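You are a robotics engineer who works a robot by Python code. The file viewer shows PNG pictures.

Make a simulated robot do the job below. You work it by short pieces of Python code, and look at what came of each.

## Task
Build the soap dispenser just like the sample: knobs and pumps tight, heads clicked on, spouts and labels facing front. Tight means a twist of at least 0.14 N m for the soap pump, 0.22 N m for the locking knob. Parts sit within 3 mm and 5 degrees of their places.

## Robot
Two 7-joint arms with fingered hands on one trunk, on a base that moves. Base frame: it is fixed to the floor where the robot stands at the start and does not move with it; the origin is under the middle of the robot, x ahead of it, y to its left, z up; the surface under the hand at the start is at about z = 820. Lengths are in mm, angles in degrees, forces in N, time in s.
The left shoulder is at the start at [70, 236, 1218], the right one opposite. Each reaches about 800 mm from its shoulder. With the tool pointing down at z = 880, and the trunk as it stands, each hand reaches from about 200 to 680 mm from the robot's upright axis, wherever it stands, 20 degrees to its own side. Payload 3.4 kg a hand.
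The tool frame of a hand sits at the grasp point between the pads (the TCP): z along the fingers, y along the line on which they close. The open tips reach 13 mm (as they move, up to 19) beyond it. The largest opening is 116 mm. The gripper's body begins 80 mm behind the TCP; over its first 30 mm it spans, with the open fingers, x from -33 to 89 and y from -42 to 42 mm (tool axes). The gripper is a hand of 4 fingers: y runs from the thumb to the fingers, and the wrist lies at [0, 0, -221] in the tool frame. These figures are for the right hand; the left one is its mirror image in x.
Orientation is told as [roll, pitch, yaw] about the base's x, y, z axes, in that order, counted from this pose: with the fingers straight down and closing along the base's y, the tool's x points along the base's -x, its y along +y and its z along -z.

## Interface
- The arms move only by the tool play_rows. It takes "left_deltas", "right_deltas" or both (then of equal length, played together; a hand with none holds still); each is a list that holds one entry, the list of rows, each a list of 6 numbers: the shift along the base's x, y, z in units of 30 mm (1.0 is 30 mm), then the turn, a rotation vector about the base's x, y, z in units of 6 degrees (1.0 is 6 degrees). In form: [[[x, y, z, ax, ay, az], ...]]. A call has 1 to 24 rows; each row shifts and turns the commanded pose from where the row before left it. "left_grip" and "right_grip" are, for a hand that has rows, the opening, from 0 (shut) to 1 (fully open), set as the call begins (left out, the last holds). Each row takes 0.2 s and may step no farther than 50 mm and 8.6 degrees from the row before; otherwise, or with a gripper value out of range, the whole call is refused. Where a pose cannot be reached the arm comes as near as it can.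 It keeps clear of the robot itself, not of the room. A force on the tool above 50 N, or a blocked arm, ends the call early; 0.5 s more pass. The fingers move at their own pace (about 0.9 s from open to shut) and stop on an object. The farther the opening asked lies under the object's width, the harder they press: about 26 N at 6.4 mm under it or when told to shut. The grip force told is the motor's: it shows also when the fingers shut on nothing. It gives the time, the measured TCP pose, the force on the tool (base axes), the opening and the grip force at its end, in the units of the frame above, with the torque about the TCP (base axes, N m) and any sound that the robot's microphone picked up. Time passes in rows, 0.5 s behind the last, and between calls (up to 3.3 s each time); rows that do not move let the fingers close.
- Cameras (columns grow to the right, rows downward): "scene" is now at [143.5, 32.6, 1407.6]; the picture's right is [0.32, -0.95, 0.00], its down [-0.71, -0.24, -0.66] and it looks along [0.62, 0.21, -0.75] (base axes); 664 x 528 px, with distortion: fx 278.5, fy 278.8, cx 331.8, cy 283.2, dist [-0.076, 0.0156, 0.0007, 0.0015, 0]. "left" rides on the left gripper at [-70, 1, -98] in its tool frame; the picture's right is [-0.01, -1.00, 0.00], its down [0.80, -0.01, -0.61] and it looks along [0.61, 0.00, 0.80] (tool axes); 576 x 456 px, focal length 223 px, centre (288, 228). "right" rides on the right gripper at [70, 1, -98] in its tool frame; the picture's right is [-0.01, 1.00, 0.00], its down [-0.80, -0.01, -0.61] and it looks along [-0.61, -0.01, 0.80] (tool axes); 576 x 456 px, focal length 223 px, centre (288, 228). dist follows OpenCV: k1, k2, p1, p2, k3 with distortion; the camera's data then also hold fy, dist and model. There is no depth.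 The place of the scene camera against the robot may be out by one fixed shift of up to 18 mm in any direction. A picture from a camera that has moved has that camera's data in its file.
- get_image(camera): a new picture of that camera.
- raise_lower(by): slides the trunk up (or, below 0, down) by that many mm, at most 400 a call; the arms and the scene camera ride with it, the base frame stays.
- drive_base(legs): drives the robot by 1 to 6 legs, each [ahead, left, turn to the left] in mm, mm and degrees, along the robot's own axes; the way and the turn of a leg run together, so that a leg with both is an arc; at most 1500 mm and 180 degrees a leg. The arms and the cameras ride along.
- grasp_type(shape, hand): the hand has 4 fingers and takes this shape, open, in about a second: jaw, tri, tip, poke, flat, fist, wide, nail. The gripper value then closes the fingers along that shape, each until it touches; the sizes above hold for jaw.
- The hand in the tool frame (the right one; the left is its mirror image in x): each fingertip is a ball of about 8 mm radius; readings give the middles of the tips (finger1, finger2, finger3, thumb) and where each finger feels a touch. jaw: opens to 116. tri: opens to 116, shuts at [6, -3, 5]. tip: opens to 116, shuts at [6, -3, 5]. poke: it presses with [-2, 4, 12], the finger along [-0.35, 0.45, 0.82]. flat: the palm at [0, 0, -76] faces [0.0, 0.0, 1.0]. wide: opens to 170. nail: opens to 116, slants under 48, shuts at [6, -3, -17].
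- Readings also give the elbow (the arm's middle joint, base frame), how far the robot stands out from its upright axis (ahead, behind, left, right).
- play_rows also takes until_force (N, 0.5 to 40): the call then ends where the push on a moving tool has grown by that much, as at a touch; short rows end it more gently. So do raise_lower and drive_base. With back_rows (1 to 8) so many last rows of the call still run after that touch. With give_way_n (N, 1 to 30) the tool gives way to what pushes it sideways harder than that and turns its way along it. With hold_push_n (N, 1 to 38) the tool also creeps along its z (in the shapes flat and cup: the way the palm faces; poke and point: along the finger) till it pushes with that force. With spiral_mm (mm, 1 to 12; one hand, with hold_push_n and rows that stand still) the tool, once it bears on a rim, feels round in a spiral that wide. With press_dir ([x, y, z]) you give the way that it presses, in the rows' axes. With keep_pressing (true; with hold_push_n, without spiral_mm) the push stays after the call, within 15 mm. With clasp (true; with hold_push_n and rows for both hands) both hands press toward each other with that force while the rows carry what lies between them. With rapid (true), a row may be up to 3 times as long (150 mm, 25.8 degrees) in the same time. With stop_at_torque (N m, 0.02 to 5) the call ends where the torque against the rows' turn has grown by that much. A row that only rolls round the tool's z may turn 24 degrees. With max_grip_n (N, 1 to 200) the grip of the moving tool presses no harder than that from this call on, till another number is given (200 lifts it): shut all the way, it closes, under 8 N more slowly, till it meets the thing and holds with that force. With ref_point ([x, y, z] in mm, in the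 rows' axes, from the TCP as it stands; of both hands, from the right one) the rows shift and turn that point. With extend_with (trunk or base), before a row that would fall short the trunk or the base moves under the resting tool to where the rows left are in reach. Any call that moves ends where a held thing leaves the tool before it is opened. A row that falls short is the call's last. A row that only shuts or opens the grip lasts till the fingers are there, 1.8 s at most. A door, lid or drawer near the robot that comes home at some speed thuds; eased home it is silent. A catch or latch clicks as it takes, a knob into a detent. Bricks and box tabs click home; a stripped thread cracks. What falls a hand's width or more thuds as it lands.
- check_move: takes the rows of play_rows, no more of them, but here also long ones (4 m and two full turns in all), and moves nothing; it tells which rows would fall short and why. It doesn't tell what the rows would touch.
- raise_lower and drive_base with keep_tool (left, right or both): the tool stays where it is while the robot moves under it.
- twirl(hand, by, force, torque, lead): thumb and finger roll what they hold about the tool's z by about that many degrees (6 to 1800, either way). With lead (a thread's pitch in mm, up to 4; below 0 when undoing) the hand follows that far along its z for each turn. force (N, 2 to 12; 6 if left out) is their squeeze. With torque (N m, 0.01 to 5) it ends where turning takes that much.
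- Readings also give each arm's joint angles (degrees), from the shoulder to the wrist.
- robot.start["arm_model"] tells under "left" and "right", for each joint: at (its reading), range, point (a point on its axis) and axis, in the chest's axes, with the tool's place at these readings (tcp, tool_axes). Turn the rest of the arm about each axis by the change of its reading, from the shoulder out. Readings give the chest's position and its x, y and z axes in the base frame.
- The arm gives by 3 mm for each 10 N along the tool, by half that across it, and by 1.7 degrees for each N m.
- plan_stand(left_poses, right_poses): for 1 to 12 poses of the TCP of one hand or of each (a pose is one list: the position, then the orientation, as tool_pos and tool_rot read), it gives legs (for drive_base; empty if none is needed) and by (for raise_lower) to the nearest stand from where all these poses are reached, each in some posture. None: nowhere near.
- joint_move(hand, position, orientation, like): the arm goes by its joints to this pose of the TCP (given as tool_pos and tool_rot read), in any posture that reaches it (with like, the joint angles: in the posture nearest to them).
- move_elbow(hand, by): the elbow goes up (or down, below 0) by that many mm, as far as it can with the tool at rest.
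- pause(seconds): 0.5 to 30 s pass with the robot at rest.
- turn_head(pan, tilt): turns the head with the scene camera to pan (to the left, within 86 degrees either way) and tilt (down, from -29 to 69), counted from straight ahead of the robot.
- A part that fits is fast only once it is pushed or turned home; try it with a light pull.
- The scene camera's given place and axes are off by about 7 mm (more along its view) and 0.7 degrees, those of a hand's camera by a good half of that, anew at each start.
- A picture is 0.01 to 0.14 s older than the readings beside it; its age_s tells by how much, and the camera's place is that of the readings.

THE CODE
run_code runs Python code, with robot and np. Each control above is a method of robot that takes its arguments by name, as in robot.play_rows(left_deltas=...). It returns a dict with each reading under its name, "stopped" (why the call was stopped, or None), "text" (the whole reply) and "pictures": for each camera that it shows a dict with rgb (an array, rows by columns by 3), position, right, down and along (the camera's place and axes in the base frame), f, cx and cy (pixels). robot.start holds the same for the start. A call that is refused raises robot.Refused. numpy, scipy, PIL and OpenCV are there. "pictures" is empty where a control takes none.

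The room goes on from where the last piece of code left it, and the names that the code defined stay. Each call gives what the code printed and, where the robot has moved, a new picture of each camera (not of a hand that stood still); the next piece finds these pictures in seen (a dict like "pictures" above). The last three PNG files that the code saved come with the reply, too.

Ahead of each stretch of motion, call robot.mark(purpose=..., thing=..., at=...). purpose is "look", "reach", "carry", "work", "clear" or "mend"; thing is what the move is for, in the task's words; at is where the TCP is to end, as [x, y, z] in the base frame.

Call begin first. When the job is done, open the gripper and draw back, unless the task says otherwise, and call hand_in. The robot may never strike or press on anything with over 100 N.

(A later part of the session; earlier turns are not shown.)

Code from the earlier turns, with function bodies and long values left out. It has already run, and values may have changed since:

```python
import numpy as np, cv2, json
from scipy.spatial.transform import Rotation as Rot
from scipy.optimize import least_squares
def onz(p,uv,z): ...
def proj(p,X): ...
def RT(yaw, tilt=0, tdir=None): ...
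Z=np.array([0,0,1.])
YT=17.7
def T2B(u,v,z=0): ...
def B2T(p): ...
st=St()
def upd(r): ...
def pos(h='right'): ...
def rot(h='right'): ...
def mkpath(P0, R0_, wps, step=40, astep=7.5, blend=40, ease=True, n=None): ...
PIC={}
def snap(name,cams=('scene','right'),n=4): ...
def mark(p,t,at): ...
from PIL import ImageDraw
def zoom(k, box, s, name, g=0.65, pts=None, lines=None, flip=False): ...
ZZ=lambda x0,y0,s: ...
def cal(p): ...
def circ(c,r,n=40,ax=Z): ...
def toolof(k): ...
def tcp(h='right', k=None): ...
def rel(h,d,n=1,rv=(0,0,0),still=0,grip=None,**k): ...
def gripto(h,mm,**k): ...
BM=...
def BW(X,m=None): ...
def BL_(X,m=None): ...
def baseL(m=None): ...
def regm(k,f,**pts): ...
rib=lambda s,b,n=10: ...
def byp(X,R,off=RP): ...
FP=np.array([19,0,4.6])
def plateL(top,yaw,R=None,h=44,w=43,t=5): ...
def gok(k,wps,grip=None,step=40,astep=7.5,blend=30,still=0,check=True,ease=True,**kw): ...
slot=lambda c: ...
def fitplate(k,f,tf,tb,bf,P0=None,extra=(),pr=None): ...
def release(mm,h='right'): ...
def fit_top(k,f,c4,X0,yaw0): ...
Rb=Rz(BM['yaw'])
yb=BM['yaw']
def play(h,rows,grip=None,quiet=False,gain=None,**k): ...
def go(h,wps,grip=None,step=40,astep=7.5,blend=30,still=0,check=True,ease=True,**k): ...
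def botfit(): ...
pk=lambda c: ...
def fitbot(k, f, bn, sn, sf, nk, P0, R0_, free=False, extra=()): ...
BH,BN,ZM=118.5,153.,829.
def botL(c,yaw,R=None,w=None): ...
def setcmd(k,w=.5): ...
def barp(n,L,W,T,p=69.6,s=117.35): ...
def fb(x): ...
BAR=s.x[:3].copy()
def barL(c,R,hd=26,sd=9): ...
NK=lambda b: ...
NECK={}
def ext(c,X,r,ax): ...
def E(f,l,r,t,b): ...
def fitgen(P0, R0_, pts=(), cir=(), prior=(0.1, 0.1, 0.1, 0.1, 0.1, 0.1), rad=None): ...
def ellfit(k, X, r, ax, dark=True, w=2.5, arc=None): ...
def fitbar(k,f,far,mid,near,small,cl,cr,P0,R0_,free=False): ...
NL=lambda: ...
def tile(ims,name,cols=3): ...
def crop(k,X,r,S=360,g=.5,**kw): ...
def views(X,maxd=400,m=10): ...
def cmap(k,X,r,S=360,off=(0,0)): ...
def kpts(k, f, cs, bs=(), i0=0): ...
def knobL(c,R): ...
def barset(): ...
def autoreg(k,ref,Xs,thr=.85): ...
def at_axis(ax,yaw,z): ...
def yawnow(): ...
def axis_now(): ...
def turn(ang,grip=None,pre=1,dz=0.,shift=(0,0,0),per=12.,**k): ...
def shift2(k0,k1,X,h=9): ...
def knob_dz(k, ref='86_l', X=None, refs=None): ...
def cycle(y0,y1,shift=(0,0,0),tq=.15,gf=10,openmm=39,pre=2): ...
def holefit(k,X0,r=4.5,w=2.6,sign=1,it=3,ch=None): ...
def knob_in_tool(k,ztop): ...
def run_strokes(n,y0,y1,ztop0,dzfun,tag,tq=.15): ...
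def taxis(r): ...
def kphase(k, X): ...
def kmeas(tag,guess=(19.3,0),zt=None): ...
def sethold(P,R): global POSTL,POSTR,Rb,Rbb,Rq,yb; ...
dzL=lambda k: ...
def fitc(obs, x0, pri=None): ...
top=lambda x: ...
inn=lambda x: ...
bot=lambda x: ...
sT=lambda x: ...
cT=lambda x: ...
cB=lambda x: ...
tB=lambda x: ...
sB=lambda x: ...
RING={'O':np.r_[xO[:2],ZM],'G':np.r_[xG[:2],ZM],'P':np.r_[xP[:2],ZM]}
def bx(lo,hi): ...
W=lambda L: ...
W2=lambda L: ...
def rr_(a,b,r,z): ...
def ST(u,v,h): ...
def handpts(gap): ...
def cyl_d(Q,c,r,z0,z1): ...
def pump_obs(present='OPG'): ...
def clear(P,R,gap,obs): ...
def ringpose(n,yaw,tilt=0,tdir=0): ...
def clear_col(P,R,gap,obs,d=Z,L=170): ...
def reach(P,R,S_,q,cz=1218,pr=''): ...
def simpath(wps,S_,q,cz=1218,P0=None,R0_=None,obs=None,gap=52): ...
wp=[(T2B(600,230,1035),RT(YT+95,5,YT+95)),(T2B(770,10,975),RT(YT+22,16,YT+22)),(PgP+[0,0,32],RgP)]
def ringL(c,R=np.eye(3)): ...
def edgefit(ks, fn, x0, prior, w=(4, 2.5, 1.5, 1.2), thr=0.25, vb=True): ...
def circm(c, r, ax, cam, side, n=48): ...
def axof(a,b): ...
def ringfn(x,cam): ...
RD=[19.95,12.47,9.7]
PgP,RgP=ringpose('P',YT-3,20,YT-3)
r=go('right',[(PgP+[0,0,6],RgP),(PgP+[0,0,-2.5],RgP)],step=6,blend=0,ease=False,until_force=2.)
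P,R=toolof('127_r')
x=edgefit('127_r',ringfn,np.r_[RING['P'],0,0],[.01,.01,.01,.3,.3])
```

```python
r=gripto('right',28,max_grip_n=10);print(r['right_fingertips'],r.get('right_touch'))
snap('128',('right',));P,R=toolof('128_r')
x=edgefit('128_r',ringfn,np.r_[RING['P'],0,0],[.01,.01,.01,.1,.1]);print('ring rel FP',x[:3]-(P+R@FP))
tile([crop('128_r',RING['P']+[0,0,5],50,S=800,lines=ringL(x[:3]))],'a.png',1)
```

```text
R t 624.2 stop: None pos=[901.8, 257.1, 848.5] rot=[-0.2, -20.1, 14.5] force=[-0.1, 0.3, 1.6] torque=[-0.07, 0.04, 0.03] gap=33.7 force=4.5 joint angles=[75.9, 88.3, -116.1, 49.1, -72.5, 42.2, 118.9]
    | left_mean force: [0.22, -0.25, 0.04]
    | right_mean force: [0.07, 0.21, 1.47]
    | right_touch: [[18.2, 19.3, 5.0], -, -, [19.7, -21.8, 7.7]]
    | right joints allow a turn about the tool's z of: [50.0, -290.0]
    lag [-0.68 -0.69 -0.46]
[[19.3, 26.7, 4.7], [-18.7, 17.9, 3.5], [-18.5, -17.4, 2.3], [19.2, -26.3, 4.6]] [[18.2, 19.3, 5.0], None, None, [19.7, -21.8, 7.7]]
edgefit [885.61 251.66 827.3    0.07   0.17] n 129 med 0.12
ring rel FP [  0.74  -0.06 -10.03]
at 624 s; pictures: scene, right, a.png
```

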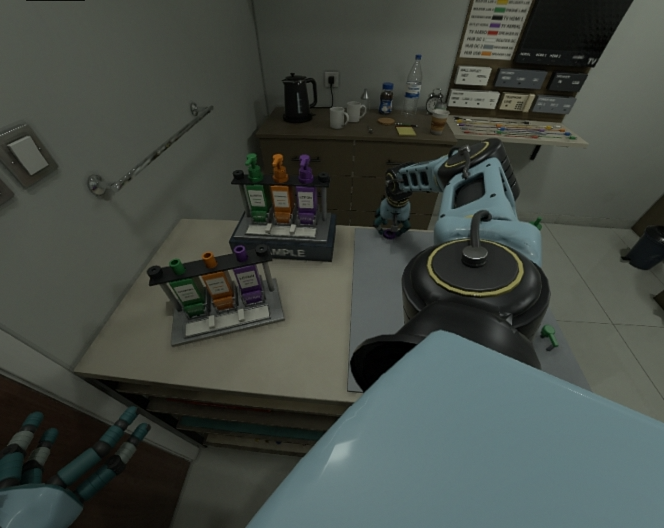

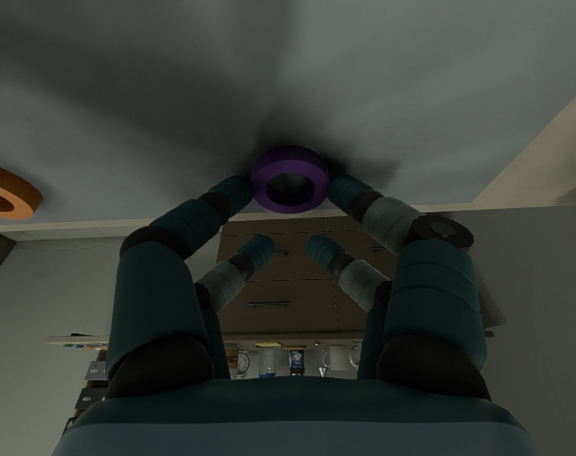

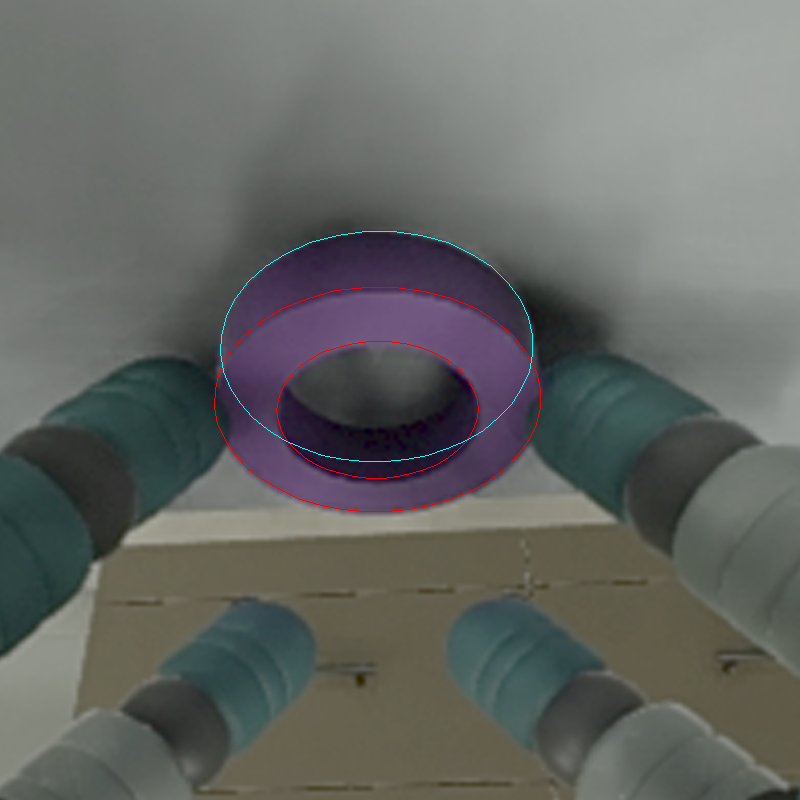

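```python
mark('carry','purple ring',BW(NECK['P'])+[0,0,-10])
def ring_in_tool(k,x0=None):
    P,R=toolof(k)
    c0=P+R@RIT[0] if x0 is None else x0;a0=R@RIT[1]
    x=edgefit(k,ringfn,np.r_[c0,np.degrees(np.arctan2(a0[:2],a0[2]))],[.01,.01,.01,.05,.05])
    o=(R.T@(x[:3]-P),R.T@axof(x[3],x[4]));print('ring in tool',o[0].round(2),o[1].round(3),'tilt',x[3:].round(1));return o,x
RIT=(R.T@(x[:3]-P),R.T@Z)
r=rel('right',[-3,-1,24],3,grip=24/116,max_grip_n=12);print(r['right_fingertips'],r.get('right_touch'))
snap('129',('right',));print(RIT);RIT,x=ring_in_tool('129_r')
tile([crop('129_r',x[:3]+[0,0,5],50,S=800,lines=ringL(x[:3]))],'a.png',1)
```

```text
R t 626.2 stop: None pos=[896.3, 257.1, 871.2] rot=[-0.1, -20.0, 14.6] force=[-0.2, 0.4, -0.1] torque=[0.0, -0.03, -0.02] gap=32.7 force=5.4 joint angles=[79.3, 92.9, -111.4, 55.0, -81.7, 46.9, 122.6]
    | right_touch: [[18.5, 20.0, 6.0], -, -, [18.1, -20.1, 5.6]]
    | right joints allow a turn about the tool's z of: [50.0, -290.0]
    lag [-2.37  0.78 -0.91]
[[19.4, 26.2, 5.3], [-19.1, 16.2, 2.7], [-18.8, -17.1, 2.8], [19.2, -26.3, 4.6]] [[18.5, 20.0, 6.0], None, None, [18.1, -20.1, 5.6]]
(array([21.77, -0.22, 14.27]), array([-0.34, -0.  , -0.94]))
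edgefit [882.8  252.81 850.8   -1.41   0.12] n 133 med 0.14
ring in tool [21.05 -0.29 15.49] [-0.32  0.01 -0.95] tilt [-1.4  0.1]
at 626 s; pictures: scene, right, a.png
```

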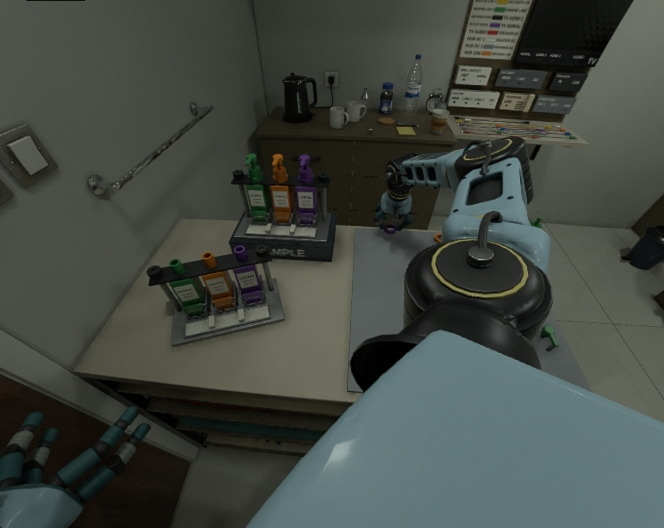

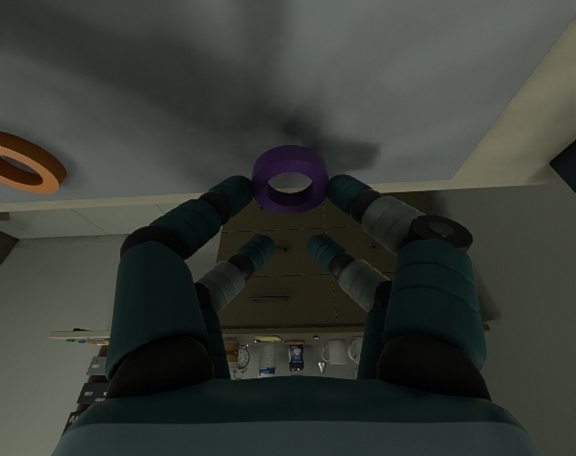

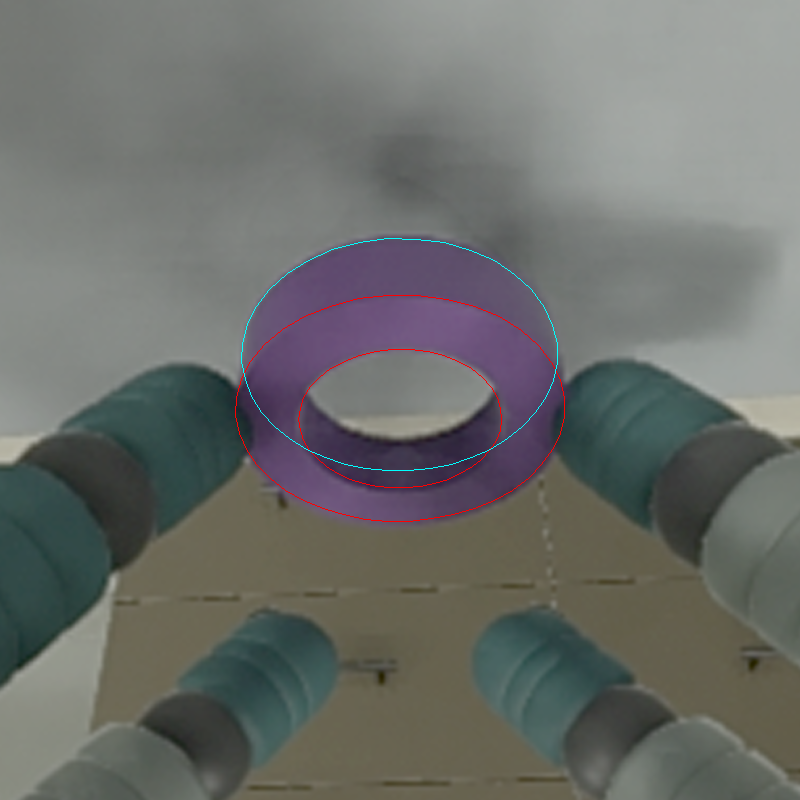

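```python
def align(R,ax):
    a=R@ax;v=np.cross(a,Z);return Rot.from_rotvec(v/ (np.linalg.norm(v)+1e-12)*np.arccos(np.clip(a@Z,-1,1))).as_matrix()@R
def held_to(X,R,H): R=align(R,H[1]);return (np.array(X)-R@H[0],R)
axm=RIT[1]+np.array([-.342,0,-.94]);RIT=(RIT[0],axm/np.linalg.norm(axm))
YP=yb+85
Pa,Ra=held_to(BW(NECK['P'])+[0,0,13],RT(YP,20,YP),RIT)
r=go('right',[(T2B(790,0,965),RT(YT+20,20,YT+20)),(T2B(665,215,1030),RT(YT+85,20,YT+85)),(Pa+[0,0,10],Ra),(Pa,Ra)],step=42,astep=8,blend=45)
print(r['right_fingertips'],r.get('right_touch'))
snap('130',('right','left'));RIT2,x=ring_in_tool('130_r')
def neckfn(x,cam): return [circm(x[:3],x[3] if len(x)>3 else 12,Z,cam,0),circm(x[:3],x[4] if len(x)>3 else 7.5,Z,cam,0)]
N=BW(NECK['P'])
tile([crop('130_r',x[:3]+[0,0,-5],50,S=750,lines=ringL(x[:3])+[(circ(N,12),(0,255,0)),(circ(N,7.5),(0,255,0)),(circ(N-[0,0,29.7],13.4),(255,255,0))]),crop('130_r',x[:3]+[0,0,-5],50,S=750)],'a.png',2)
```

```text
R t 628.9 stop: stopped in row 12 (right hand): the held thing left the tool; the commanded pose is now the measured one pos=[623.5, 350.3, 1012.1] rot=[-0.2, -19.9, 81.8] force=[-0.5, 0.0, 0.1] torque=[0.05, 0.03, 0.03] gap=24.3 force=0.0 joint angles=[83.1, 116.3, -84.8, 119.6, -89.8, 67.8, 95.0]
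    | right joints allow a turn about the tool's z of: [70.0, -260.0]
    | heard: thud
    | stopped in row 12 (right hand): the held thing left the tool; the commanded pose is now the measured one
[[19.2, 18.4, 3.7], [-19.1, 18.7, 5.2], [-19.1, -19.1, 4.2], [19.4, -20.4, 4.3]] None
edgefit [621.16 335.13 991.63   3.62   1.5 ] n 60 med 0.29
ring in tool [21.88  0.2  13.23] [-0.37 -0.06 -0.93] tilt [3.6 1.5]
at 629 s; pictures: scene, right, a.png
```

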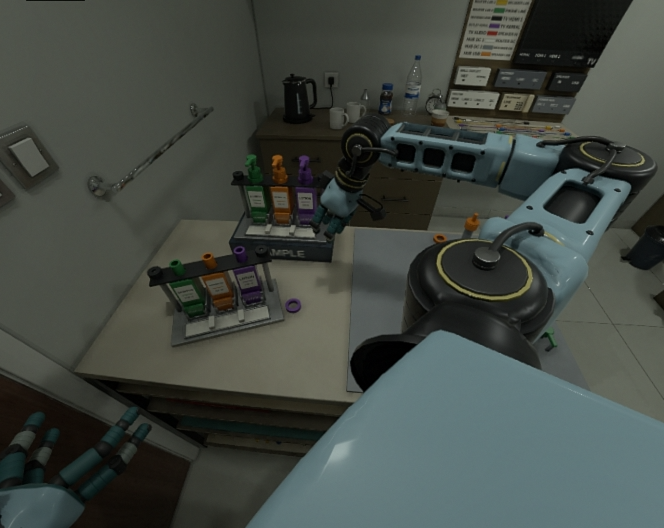

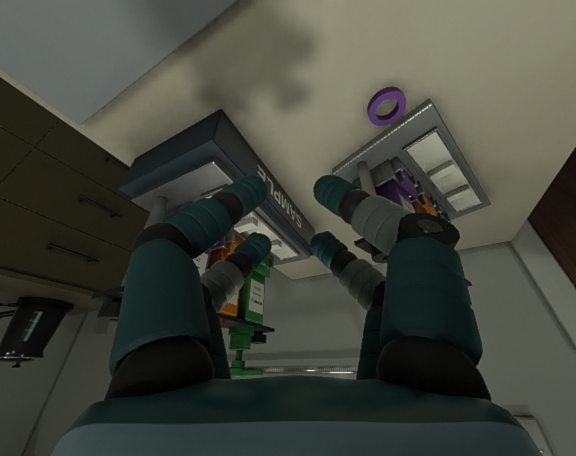

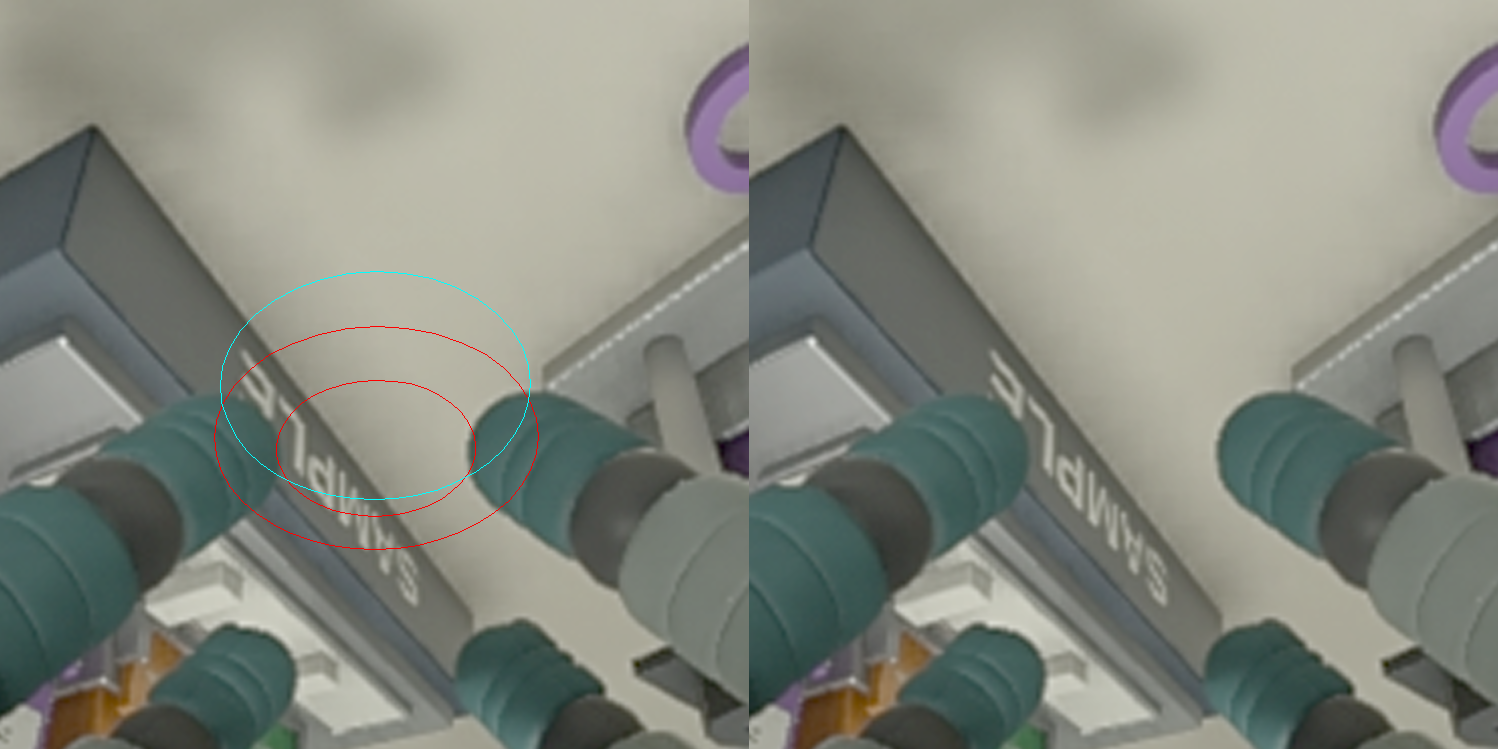

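```python
print(type(st.log),len(st.log));e=st.log[-1];print(type(e),list(e.keys()) if isinstance(e,dict) else e)
n=0
for e in st.log:
    if isinstance(e,dict) and (e.get('right_shape')=='nail'):
        print(round(e['time'],1),'z',e['right_tool_pos'][2],'F',e['right_contact_force'],'gap',e['right_finger_gap'],'gf',e['right_grasp_force'],e['right_fingertips'],e.get('right_touch'))
```

```text
<class 'list'> 0
Traceback (most recent call last):
  File "code199", line 2, in <module>
    print(type(st.log),len(st.log));e=st.log[-1];print(type(e),list(e.keys()) if isinstance(e,dict) else e)
                                      ~~~~~~^^^^
IndexError: list index out of range
at 629 s; pictures: none, as the robot has not moved
```

```python
snap('131',('right','left','scene'))
c=cal('131_r');X=onz(c,[[387,106]],827);print(X,B2T(X),BL_(X))
x=edgefit('131_r',ringfn,np.r_[X[:2],822,0,0],[.01,.01,.2,1,1],w=(6,3,1.5,1.2));print(BL_(x[:3]),B2T(x[:3]))
print(BM)
Ls=baseL() if callable(baseL) else baseL
tile([crop('131_r',x[:3]+[-30,40,5],110,S=750,lines=ringL(x[:3])+list(Ls)),crop('131_s',x[:3]+[-50,70,50],190,S=750,lines=ringL(x[:3])+list(Ls)),crop('131_l',x[:3]+[-50,70,50],190,S=750,lines=ringL(x[:3])+list(Ls))],'a.png',2)
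```

```text
[520.24 405.35 827.  ] [618.85 227.99 827.  ] [ -63.52 -164.17   -5.79]
edgefit [520.   408.92 817.81   0.12  -0.2 ] n 137 med 0.13
[ -61.46 -161.25  -14.98] [619.7  231.46 817.81]
{'x': np.float64(465.8216086718866), 'y': np.float64(572.7576190026396), 'z': np.float64(832.7916933334834), 'yaw': np.float64(39.16014616257226), 'af': np.float64(-98.57825846293073), 'ab': np.float64(38.630980068846604), 'W': np.float64(132.9780886980103), 'r0': np.float64(-90.82289662295102), 'r1': np.float64(-50.45166412606262), 'rl': np.float64(101.90888584947628), 'rh': np.float64(4.321448580646408), 'pit': np.float64(69.61227196568332), 'ha': np.float64(27.876363794868936), 'hb': np.float64(27.89678895916056), 'ph': np.float64(31.73151436238443), 'pb': np.float64(117.35315281420462), 'pt': np.float64(139.23766417010822), 'ps': np.float64(119.482846454318), 'la': np.float64(-37.9773071604587), 'lb': np.float64(20.956520401783006), 'lh': np.float64(22.896576282725903), 'cb': np.float64(24.305204027169953), 'ca': np.float64(-30.035314481761997)}
at 629 s; pictures: a.png
```

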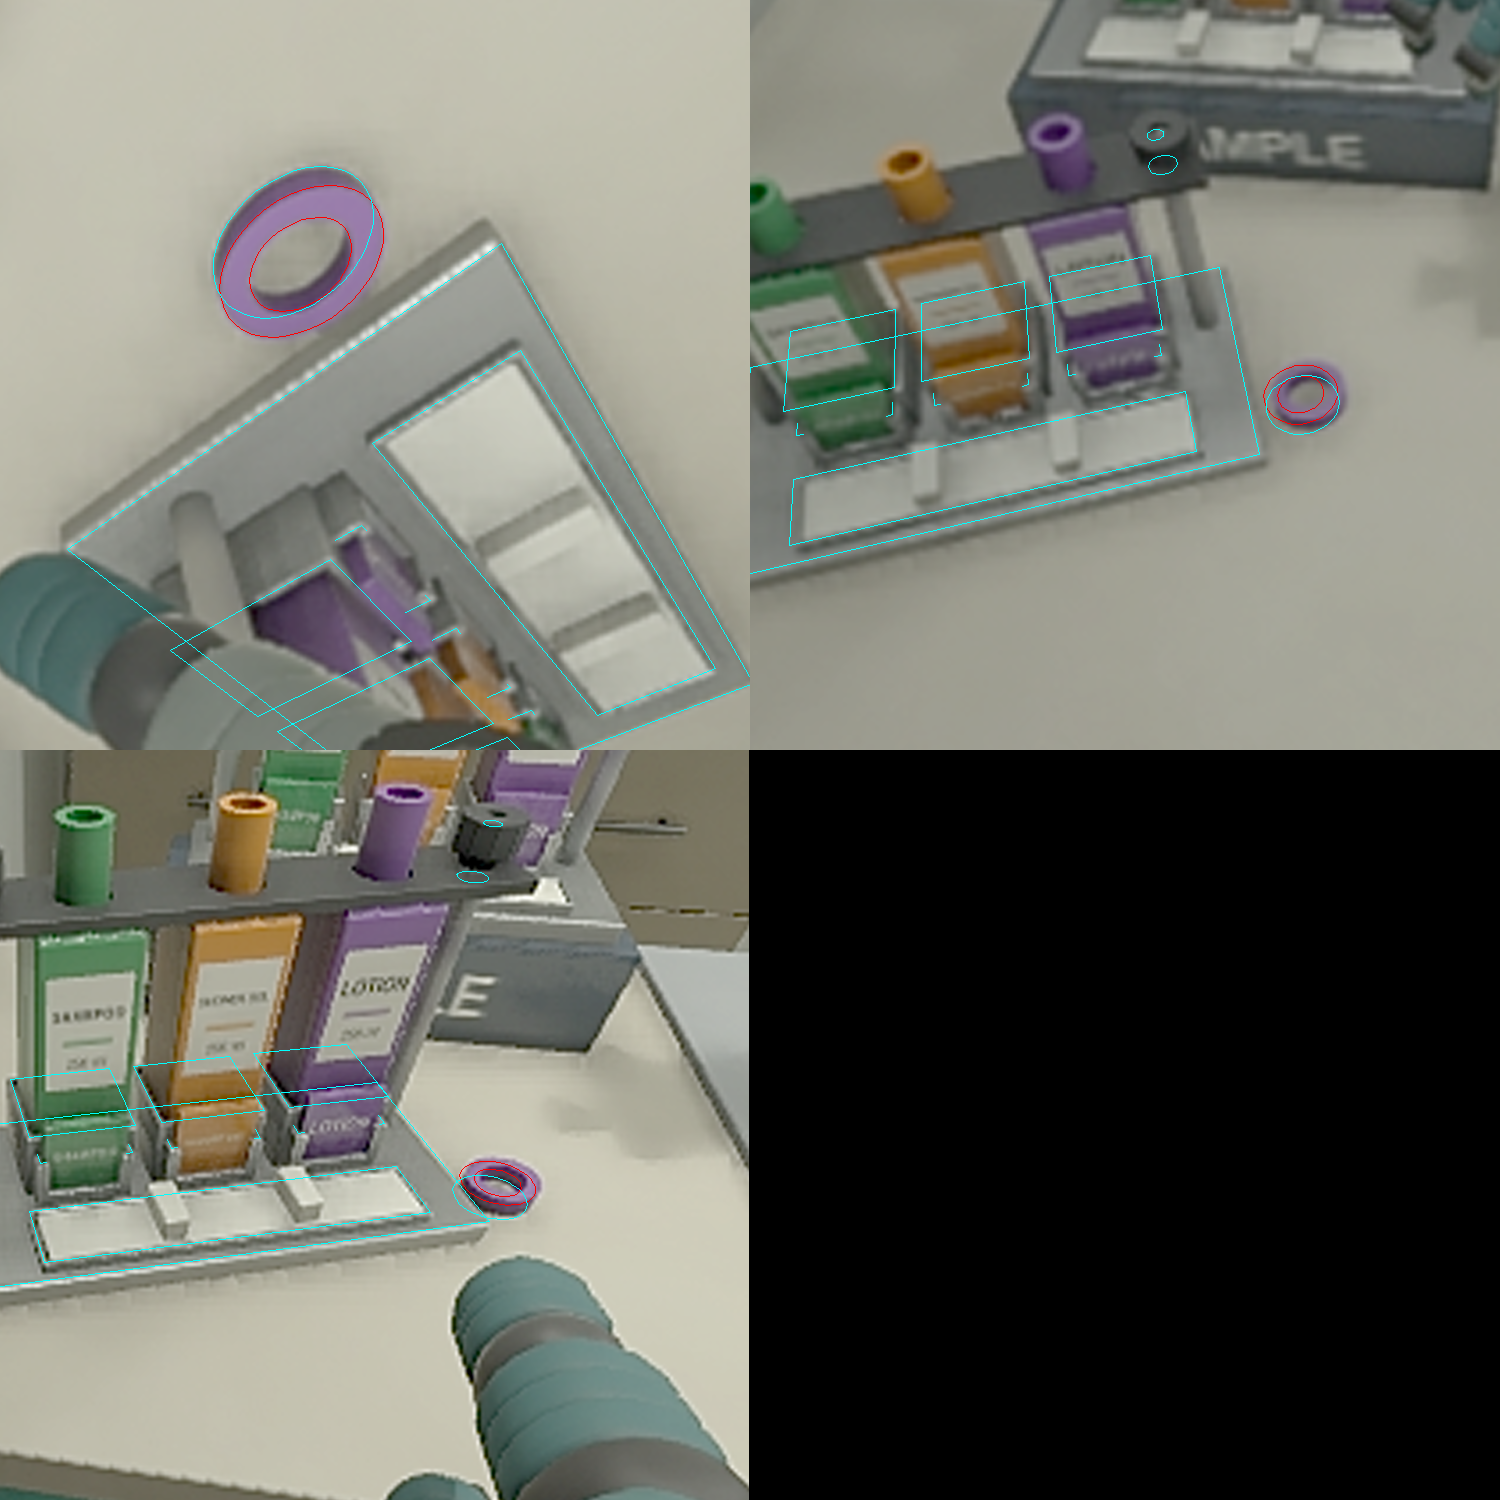

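```python
ks=[k for k in PIC if k.endswith('_r') and k[:-2].isdigit() and 60<=int(k[:-2])<=83]
ims=[]
for k in ks:
    t=zoom(k,(170,130,410,290),1.25,None,g=.5);ImageDraw.Draw(t).text((3,3),k+' z%.0f'%toolof(k)[0][2],fill=(255,255,0));ims.append(t)
tile(ims,'a.png',5)
```

```text
at 629 s; pictures: a.png
```

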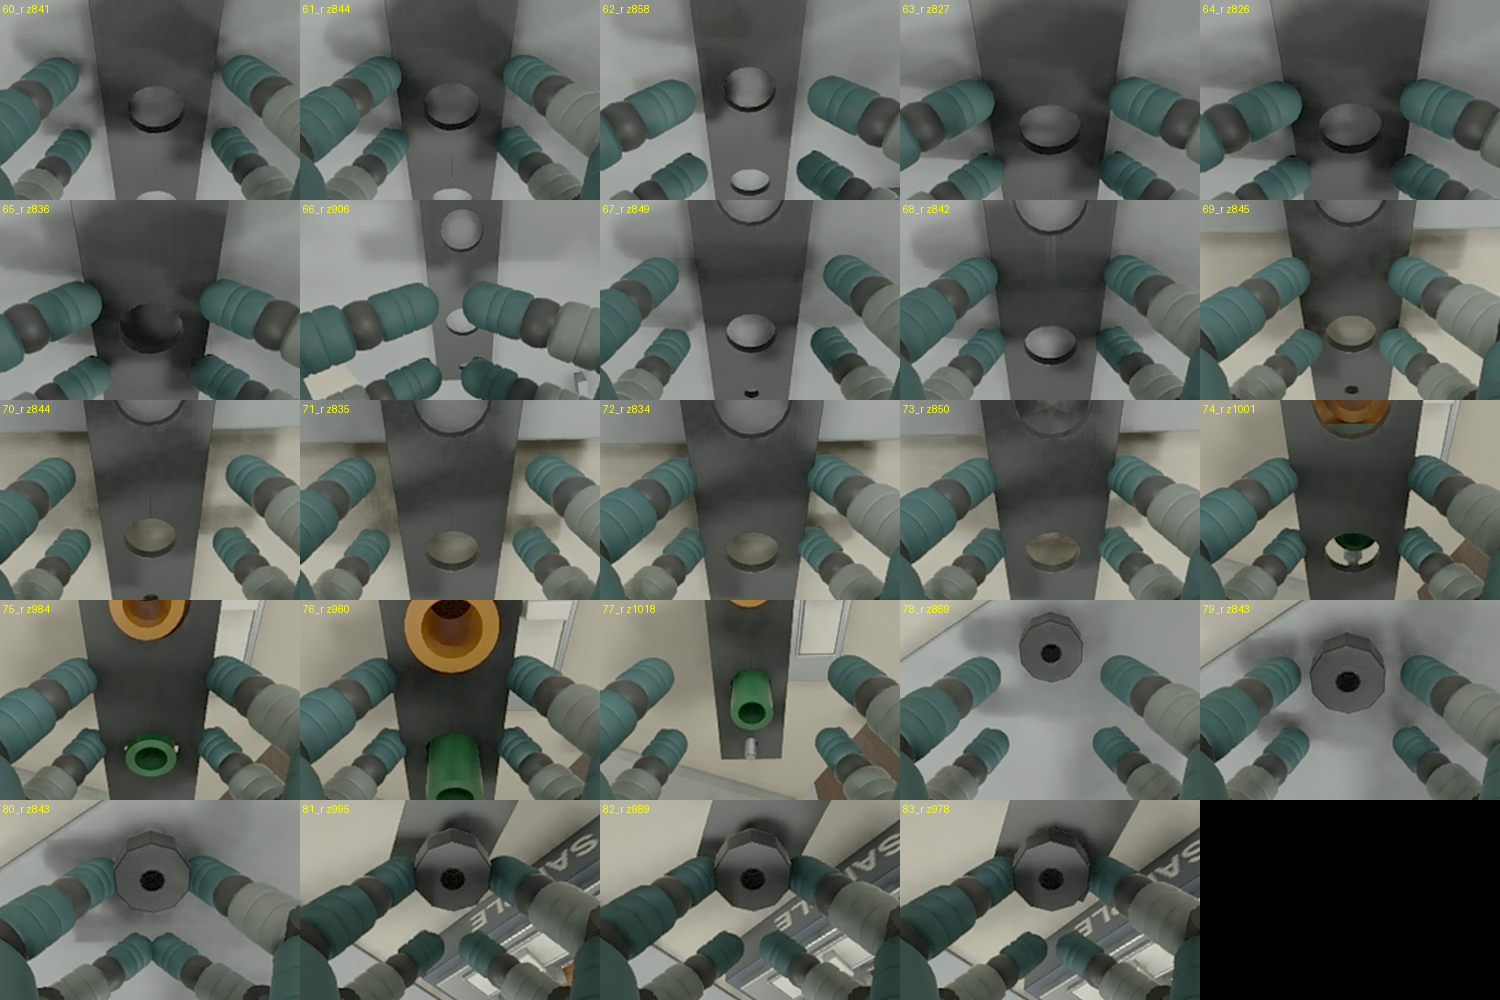

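```python
tile([zoom('66_r',(220,180,360,290),5.3,None,g=.45),zoom('62_r',(220,180,360,290),5.3,None,g=.45),zoom('65_r',(220,180,360,290),5.3,None,g=.45),zoom('131_r',(220,165,360,275),5.3,None,g=.45)],'a.png',2)
ims=[]
for k in['62','63','65','66','120','125']:
    P,R=toolof(k+'_r');ims.append(crop(k+'_l',P+[0,0,20],70,S=480))
tile(ims,'b.png',3)
```

```text
at 629 s; pictures: a.png, b.png
```

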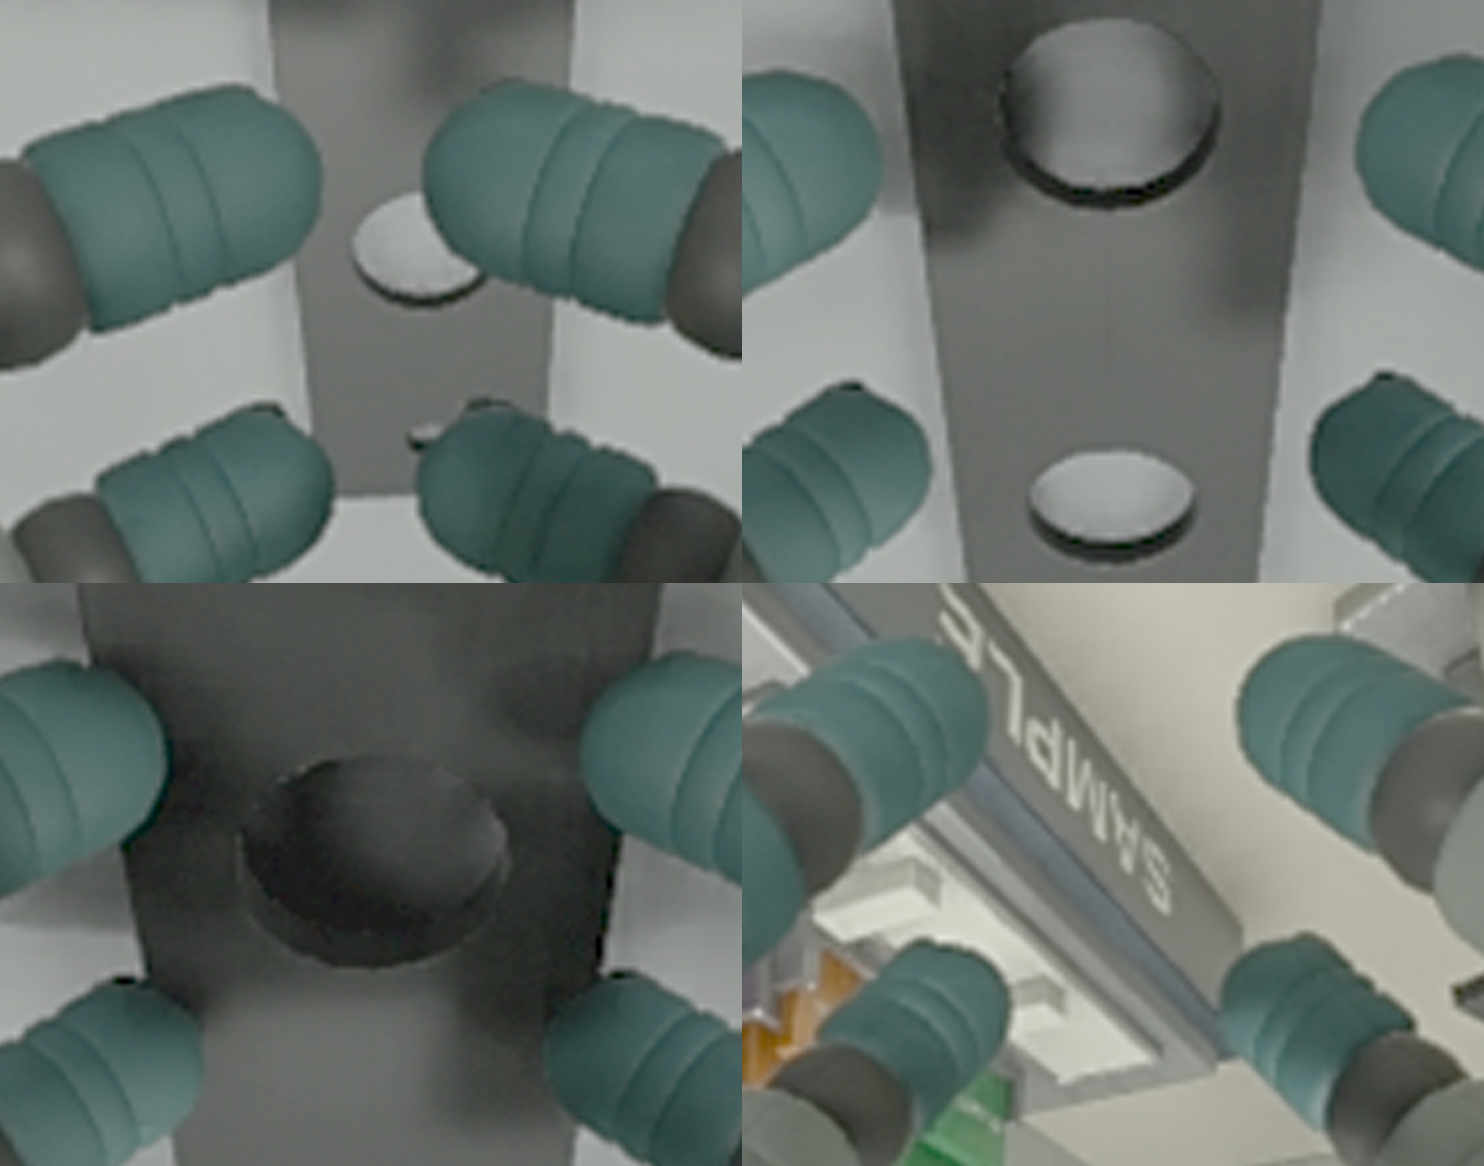

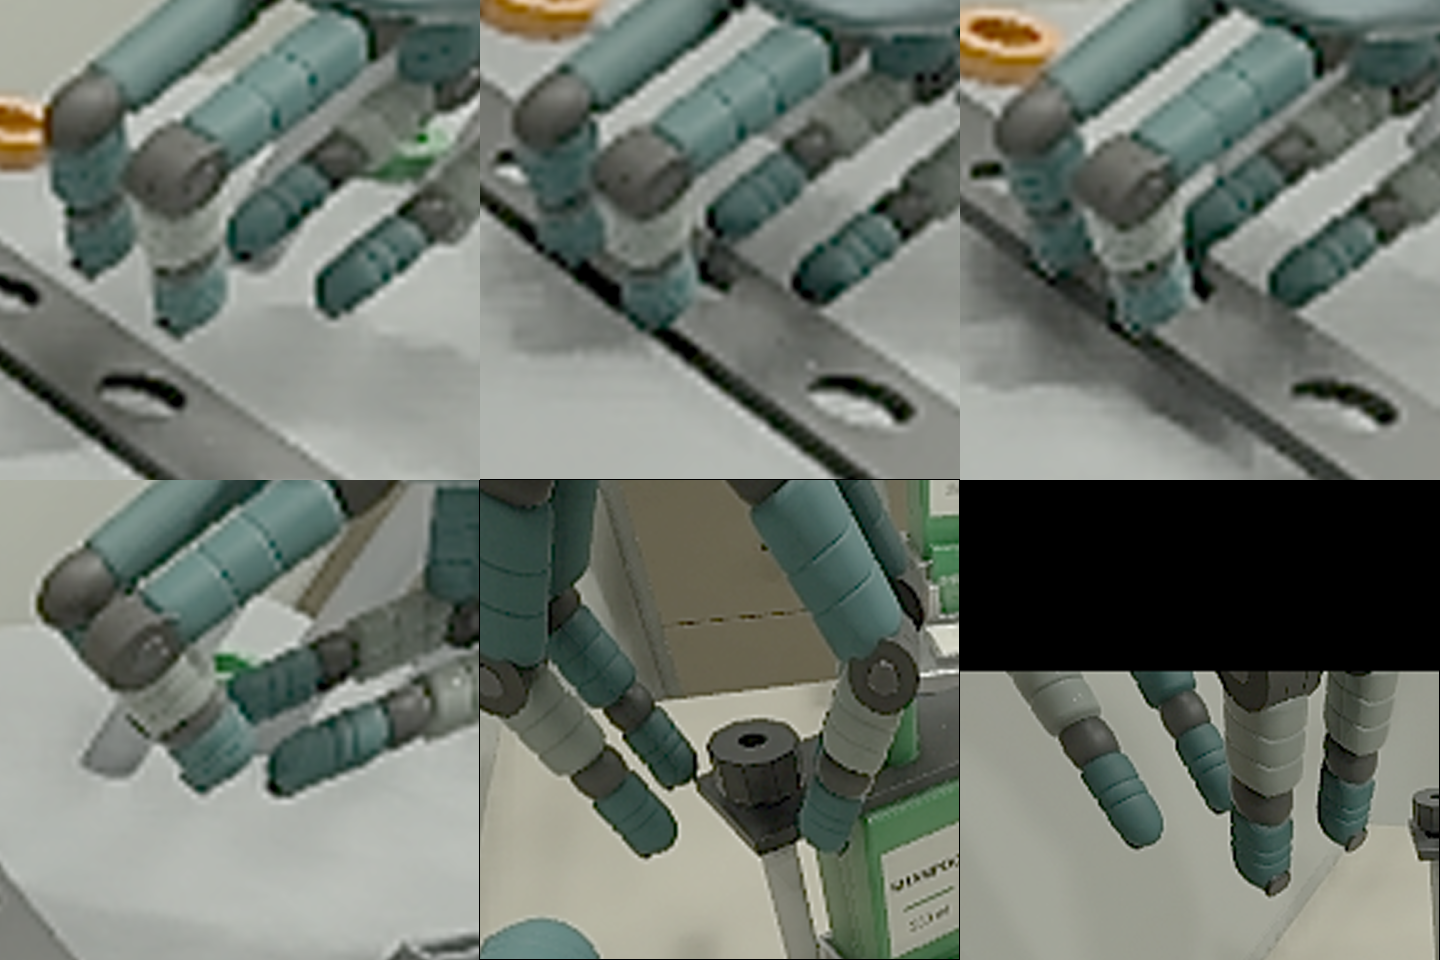

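```python
print(BAR)
def box_d(Q,lo,hi):
    d=np.maximum(np.array(lo)-Q,Q-np.array(hi));return np.where((d>0).any(1),np.linalg.norm(np.maximum(d,0),axis=1),d.max(1))
HSTATE={'ring':'','pump':'','head':''}
def hclear(P,R,gap,skip='',vb=False):
    H_=handpts(gap);Q=(P+H_[:,:3]@R.T-BW([0,0,0]))@Rb;o={}
    o['base']=box_d(Q,[-99,-133,-11],[39,133,0]);o['tray']=box_d(Q,[-92,-103,0],[-50,103,12]);o['bottles']=box_d(Q,[-38,-99,0],[29,99,119]);o['bar']=box_d(Q,[-24,-139,119],[24,139,124.5])
    for s in(-1,1): c=np.array([0,s*117.5,0]);o['post%d'%s]=cyl_d(Q,c,7.5,0,120);o['knob%d'%s]=cyl_d(Q,c,14.8,124,144.5)
    for n in 'GOP':
        if n in skip: continue
        c=NECK[n];o['neck'+n]=cyl_d(Q,c,12,124,154)
        if n in HSTATE['ring']: o['ring'+n]=cyl_d(Q,c,20,124,134.5)
        if n in HSTATE['pump']: o['collar'+n]=cyl_d(Q,c,16.6,134,160);o['stem'+n]=cyl_d(Q,c,4.5,150,184)
        if n in HSTATE['head']: o['head'+n]=np.minimum(cyl_d(Q,c,13,165,200),box_d(Q,[-36,c[1]-6,180],[0,c[1]+6,200]))
    o={k:(v-H_[:,3]).min() for k,v in o.items()};k=min(o,key=o.get);return (round(o[k],1),k)
RING['P']=np.array([520.2,406.8,822.])
print(BL_(RING['P']))
Rg=RT(yb+90);Pg=RING['P']+[0,0,12.8]
for dz,off in[(0,0),(10,1),(30,4),(60,10),(90,14),(120,16),(150,16),(180,16)]:
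    print(dz,off,hclear(Pg+Rb@[-off*.4,-off,dz],Rg,42),hclear(Pg+[0,0,dz],Rg,42))
```

```text
[731.78 121.89 834.46]
[ -62.64 -163.02  -10.79]
0 0 (np.float64(-2.0), 'bar') (np.float64(-2.0), 'bar')
10 1 (np.float64(-2.1), 'bar') (np.float64(-2.8), 'bar')
30 4 (np.float64(0.4), 'bar') (np.float64(-2.9), 'bar')
60 10 (np.float64(4.8), 'bar') (np.float64(-5.7), 'bar')
90 14 (np.float64(8.0), 'bar') (np.float64(-6.0), 'bar')
120 16 (np.float64(14.9), 'bar') (np.float64(-0.6), 'bar')
150 16 (np.float64(26.7), 'bar') (np.float64(17.0), 'bar')
180 16 (np.float64(46.4), 'knob-1') (np.float64(34.9), 'knob-1')
at 629 s; pictures: none, as the robot has not moved
```

```python
_hp=handpts
def handpts(gap):
    return np.r_[_hp(gap),[[sx*32,sy*41,z,1] for sx in(-1,1) for sy in(-1,1) for z in(-77,-88,-100,-111,-122)]]
offs=[(0,-8,-3),(12,-8,-4),(35,-9,-10),(80,-12,-22),(130,-10,-35)]
Wp=[(Pg+Rb@[a,b,dz],Rg) for dz,a,b in offs]
P,R=tcp();path=mkpath(P,R,Wp[::-1],step=8,astep=3,blend=20,ease=False)
print([hclear(p,r_,58) for p,r_ in path][10::2])
mark('mend','purple ring',Wp[0][0])
r=robot.grasp_type(shape='jaw',hand='right');upd(r);st.cmd=tcp()
r=go('right',Wp[:1:-1],grip=58/116,step=35,astep=7.5,blend=25)
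snap('132',('right',));x=edgefit('132_r',ringfn,np.r_[RING['P'],0,0],[.01,.01,.05,.3,.3],w=(6,3,1.5,1.2));print(BL_(x[:3]))
P,R=toolof('132_r');print('tool',BL_(P))
zoom('132_r',(140,40,440,300),4,'a.png',g=.5,lines=ringL(x[:3])+list(baseL()))
```

```text
[(np.float64(73.8), 'bar'), (np.float64(60.2), 'bar'), (np.float64(46.9), 'bar'), (np.float64(35.8), 'bar'), (np.float64(27.7), 'bar'), (np.float64(21.8), 'bar'), (np.float64(17.1), 'bar'), (np.float64(13.9), 'bar'), (np.float64(11.9), 'bar'), (np.float64(6.7), 'bar'), (np.float64(5.2), 'bar'), (np.float64(4.7), 'bar')]
R t 633.5 stop: None pos=[520.6, 394.7, 869.3] rot=[0.1, -0.2, 129.2] force=[-0.8, 0.4, 0.6] torque=[-0.03, 0.03, -0.01] gap=57.4 force=0.1 joint angles=[66.5, 84.8, -88.3, 110.6, -99.9, 70.3, 71.4]
    | right joints allow a turn about the tool's z of: [100.0, -240.0]
    lag [ 0.08  1.64 -0.92]
edgefit [519.78 407.47 819.05   0.36  -0.71] n 134 med 0.11
[ -62.54 -162.23  -13.74]
tool [ -71.11 -170.93   35.67]
at 633 s; pictures: scene, right, a.png
```

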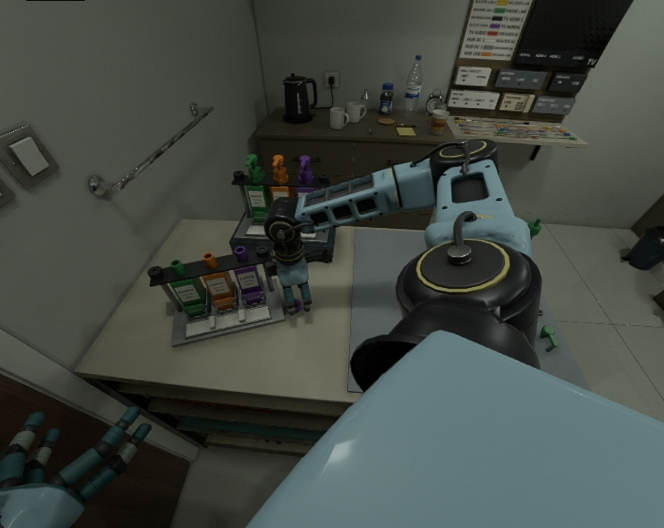

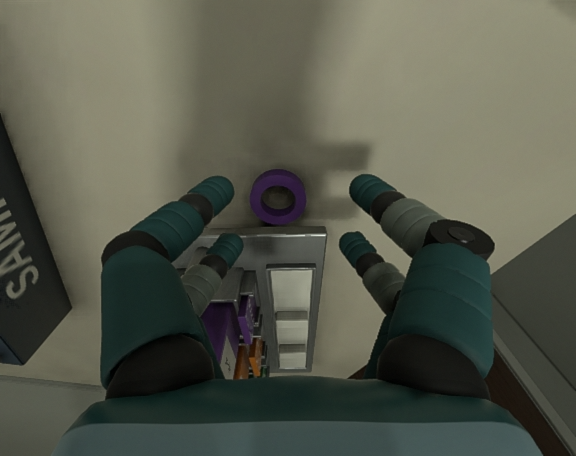

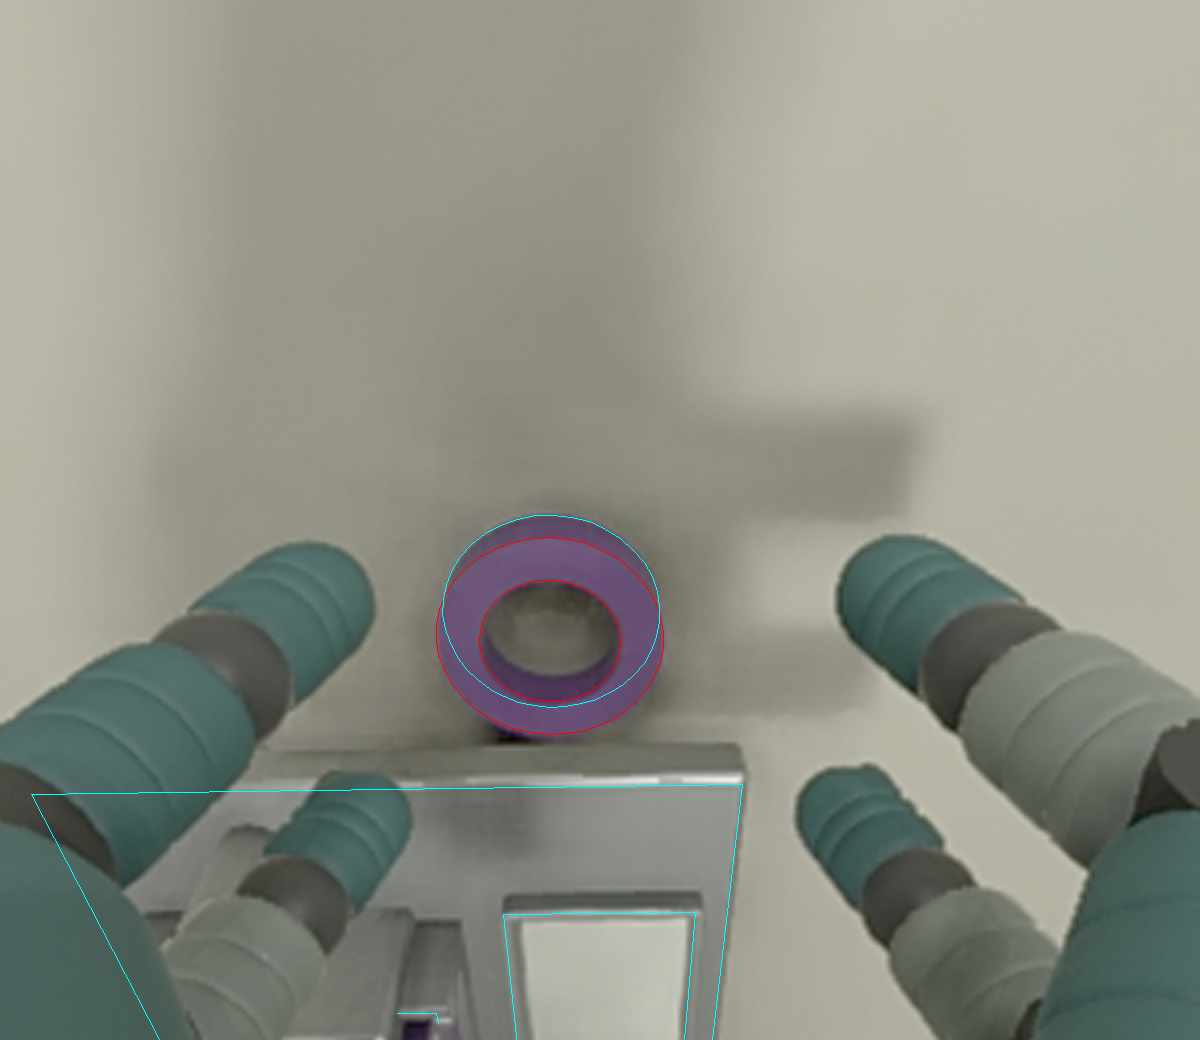

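```python
c=cal('132_r');f=ZZ(140,40,4)
for z in(819,822): print(z,BL_(onz(c,[f(600,743)],z)),BL_(onz(c,[f(600,774)],z+10)))
x=edgefit('132_r',ringfn,np.r_[x[:2],821,0,0],[.01,.01,30,.3,.3]);rl=BL_(x[:3]);print(rl)
setcmd('132_r',.6)
Pg=BW([rl[0]-7.5,rl[1]-3,0]);Pg[2]=834.5
r=go('right',[(Pg+Rb@[0,-1,12],Rg),(Pg+[0,0,4],Rg),(Pg+[0,0,-3],Rg)],step=6,blend=0,ease=False,until_force=3.)
snap('133',('right',));P,R=toolof('133_r');print('tool',BL_(P),P)
x=edgefit('133_r',ringfn,np.r_[x[:3],0,0],[.01,.01,.01,.3,.3]);print('ring in tool',R.T@(x[:3]-P),r['right_fingertips'])
zoom('133_r',(170,120,410,300),4,'a.png',g=.5,lines=ringL(x[:3]))
```

```text
819 [ -71.26 -133.11  -13.79] [ -71.13 -133.1    -3.79]
822 [ -71.24 -135.39  -10.79] [ -71.1  -135.55   -0.79]
edgefit [520.39 406.43 821.    -0.03   0.4 ] n 132 med 0.18
[ -62.72 -163.43  -11.79]
R t 635.9 stop: stopped in row 7 (right hand): the force on the tool changed by as much as was asked; the commanded pose now lies on the row's line, as far along as the tool got pos=[517.2, 398.7, 833.1] rot=[0.1, -0.2, 129.2] force=[0.1, -1.0, 0.6] torque=[0.0, -0.05, -0.01] gap=57.5 force=0.1 joint angles=[63.1, 81.1, -90.0, 106.5, -102.3, 65.6, 72.0]
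    | right joints allow a turn about the tool's z of: [100.0, -240.0]
    | stopped in row 7 (right hand): the force on the tool changed by as much as was asked; the commanded pose now lies on the row's line, as far along as the tool got
tool [ -69.63 -166.35   -1.33] [516.88 399.8  831.46]
edgefit [519.61 407.1  818.09   0.22  -0.47] n 134 med 0.12
ring in tool [-3.93 -6.73 13.37] [[19.2, 37.0, 4.8], [-18.4, 36.3, 4.9], [-19.0, -36.9, 4.8], [19.1, -36.7, 4.3]]
at 636 s; pictures: scene, right, a.png
```

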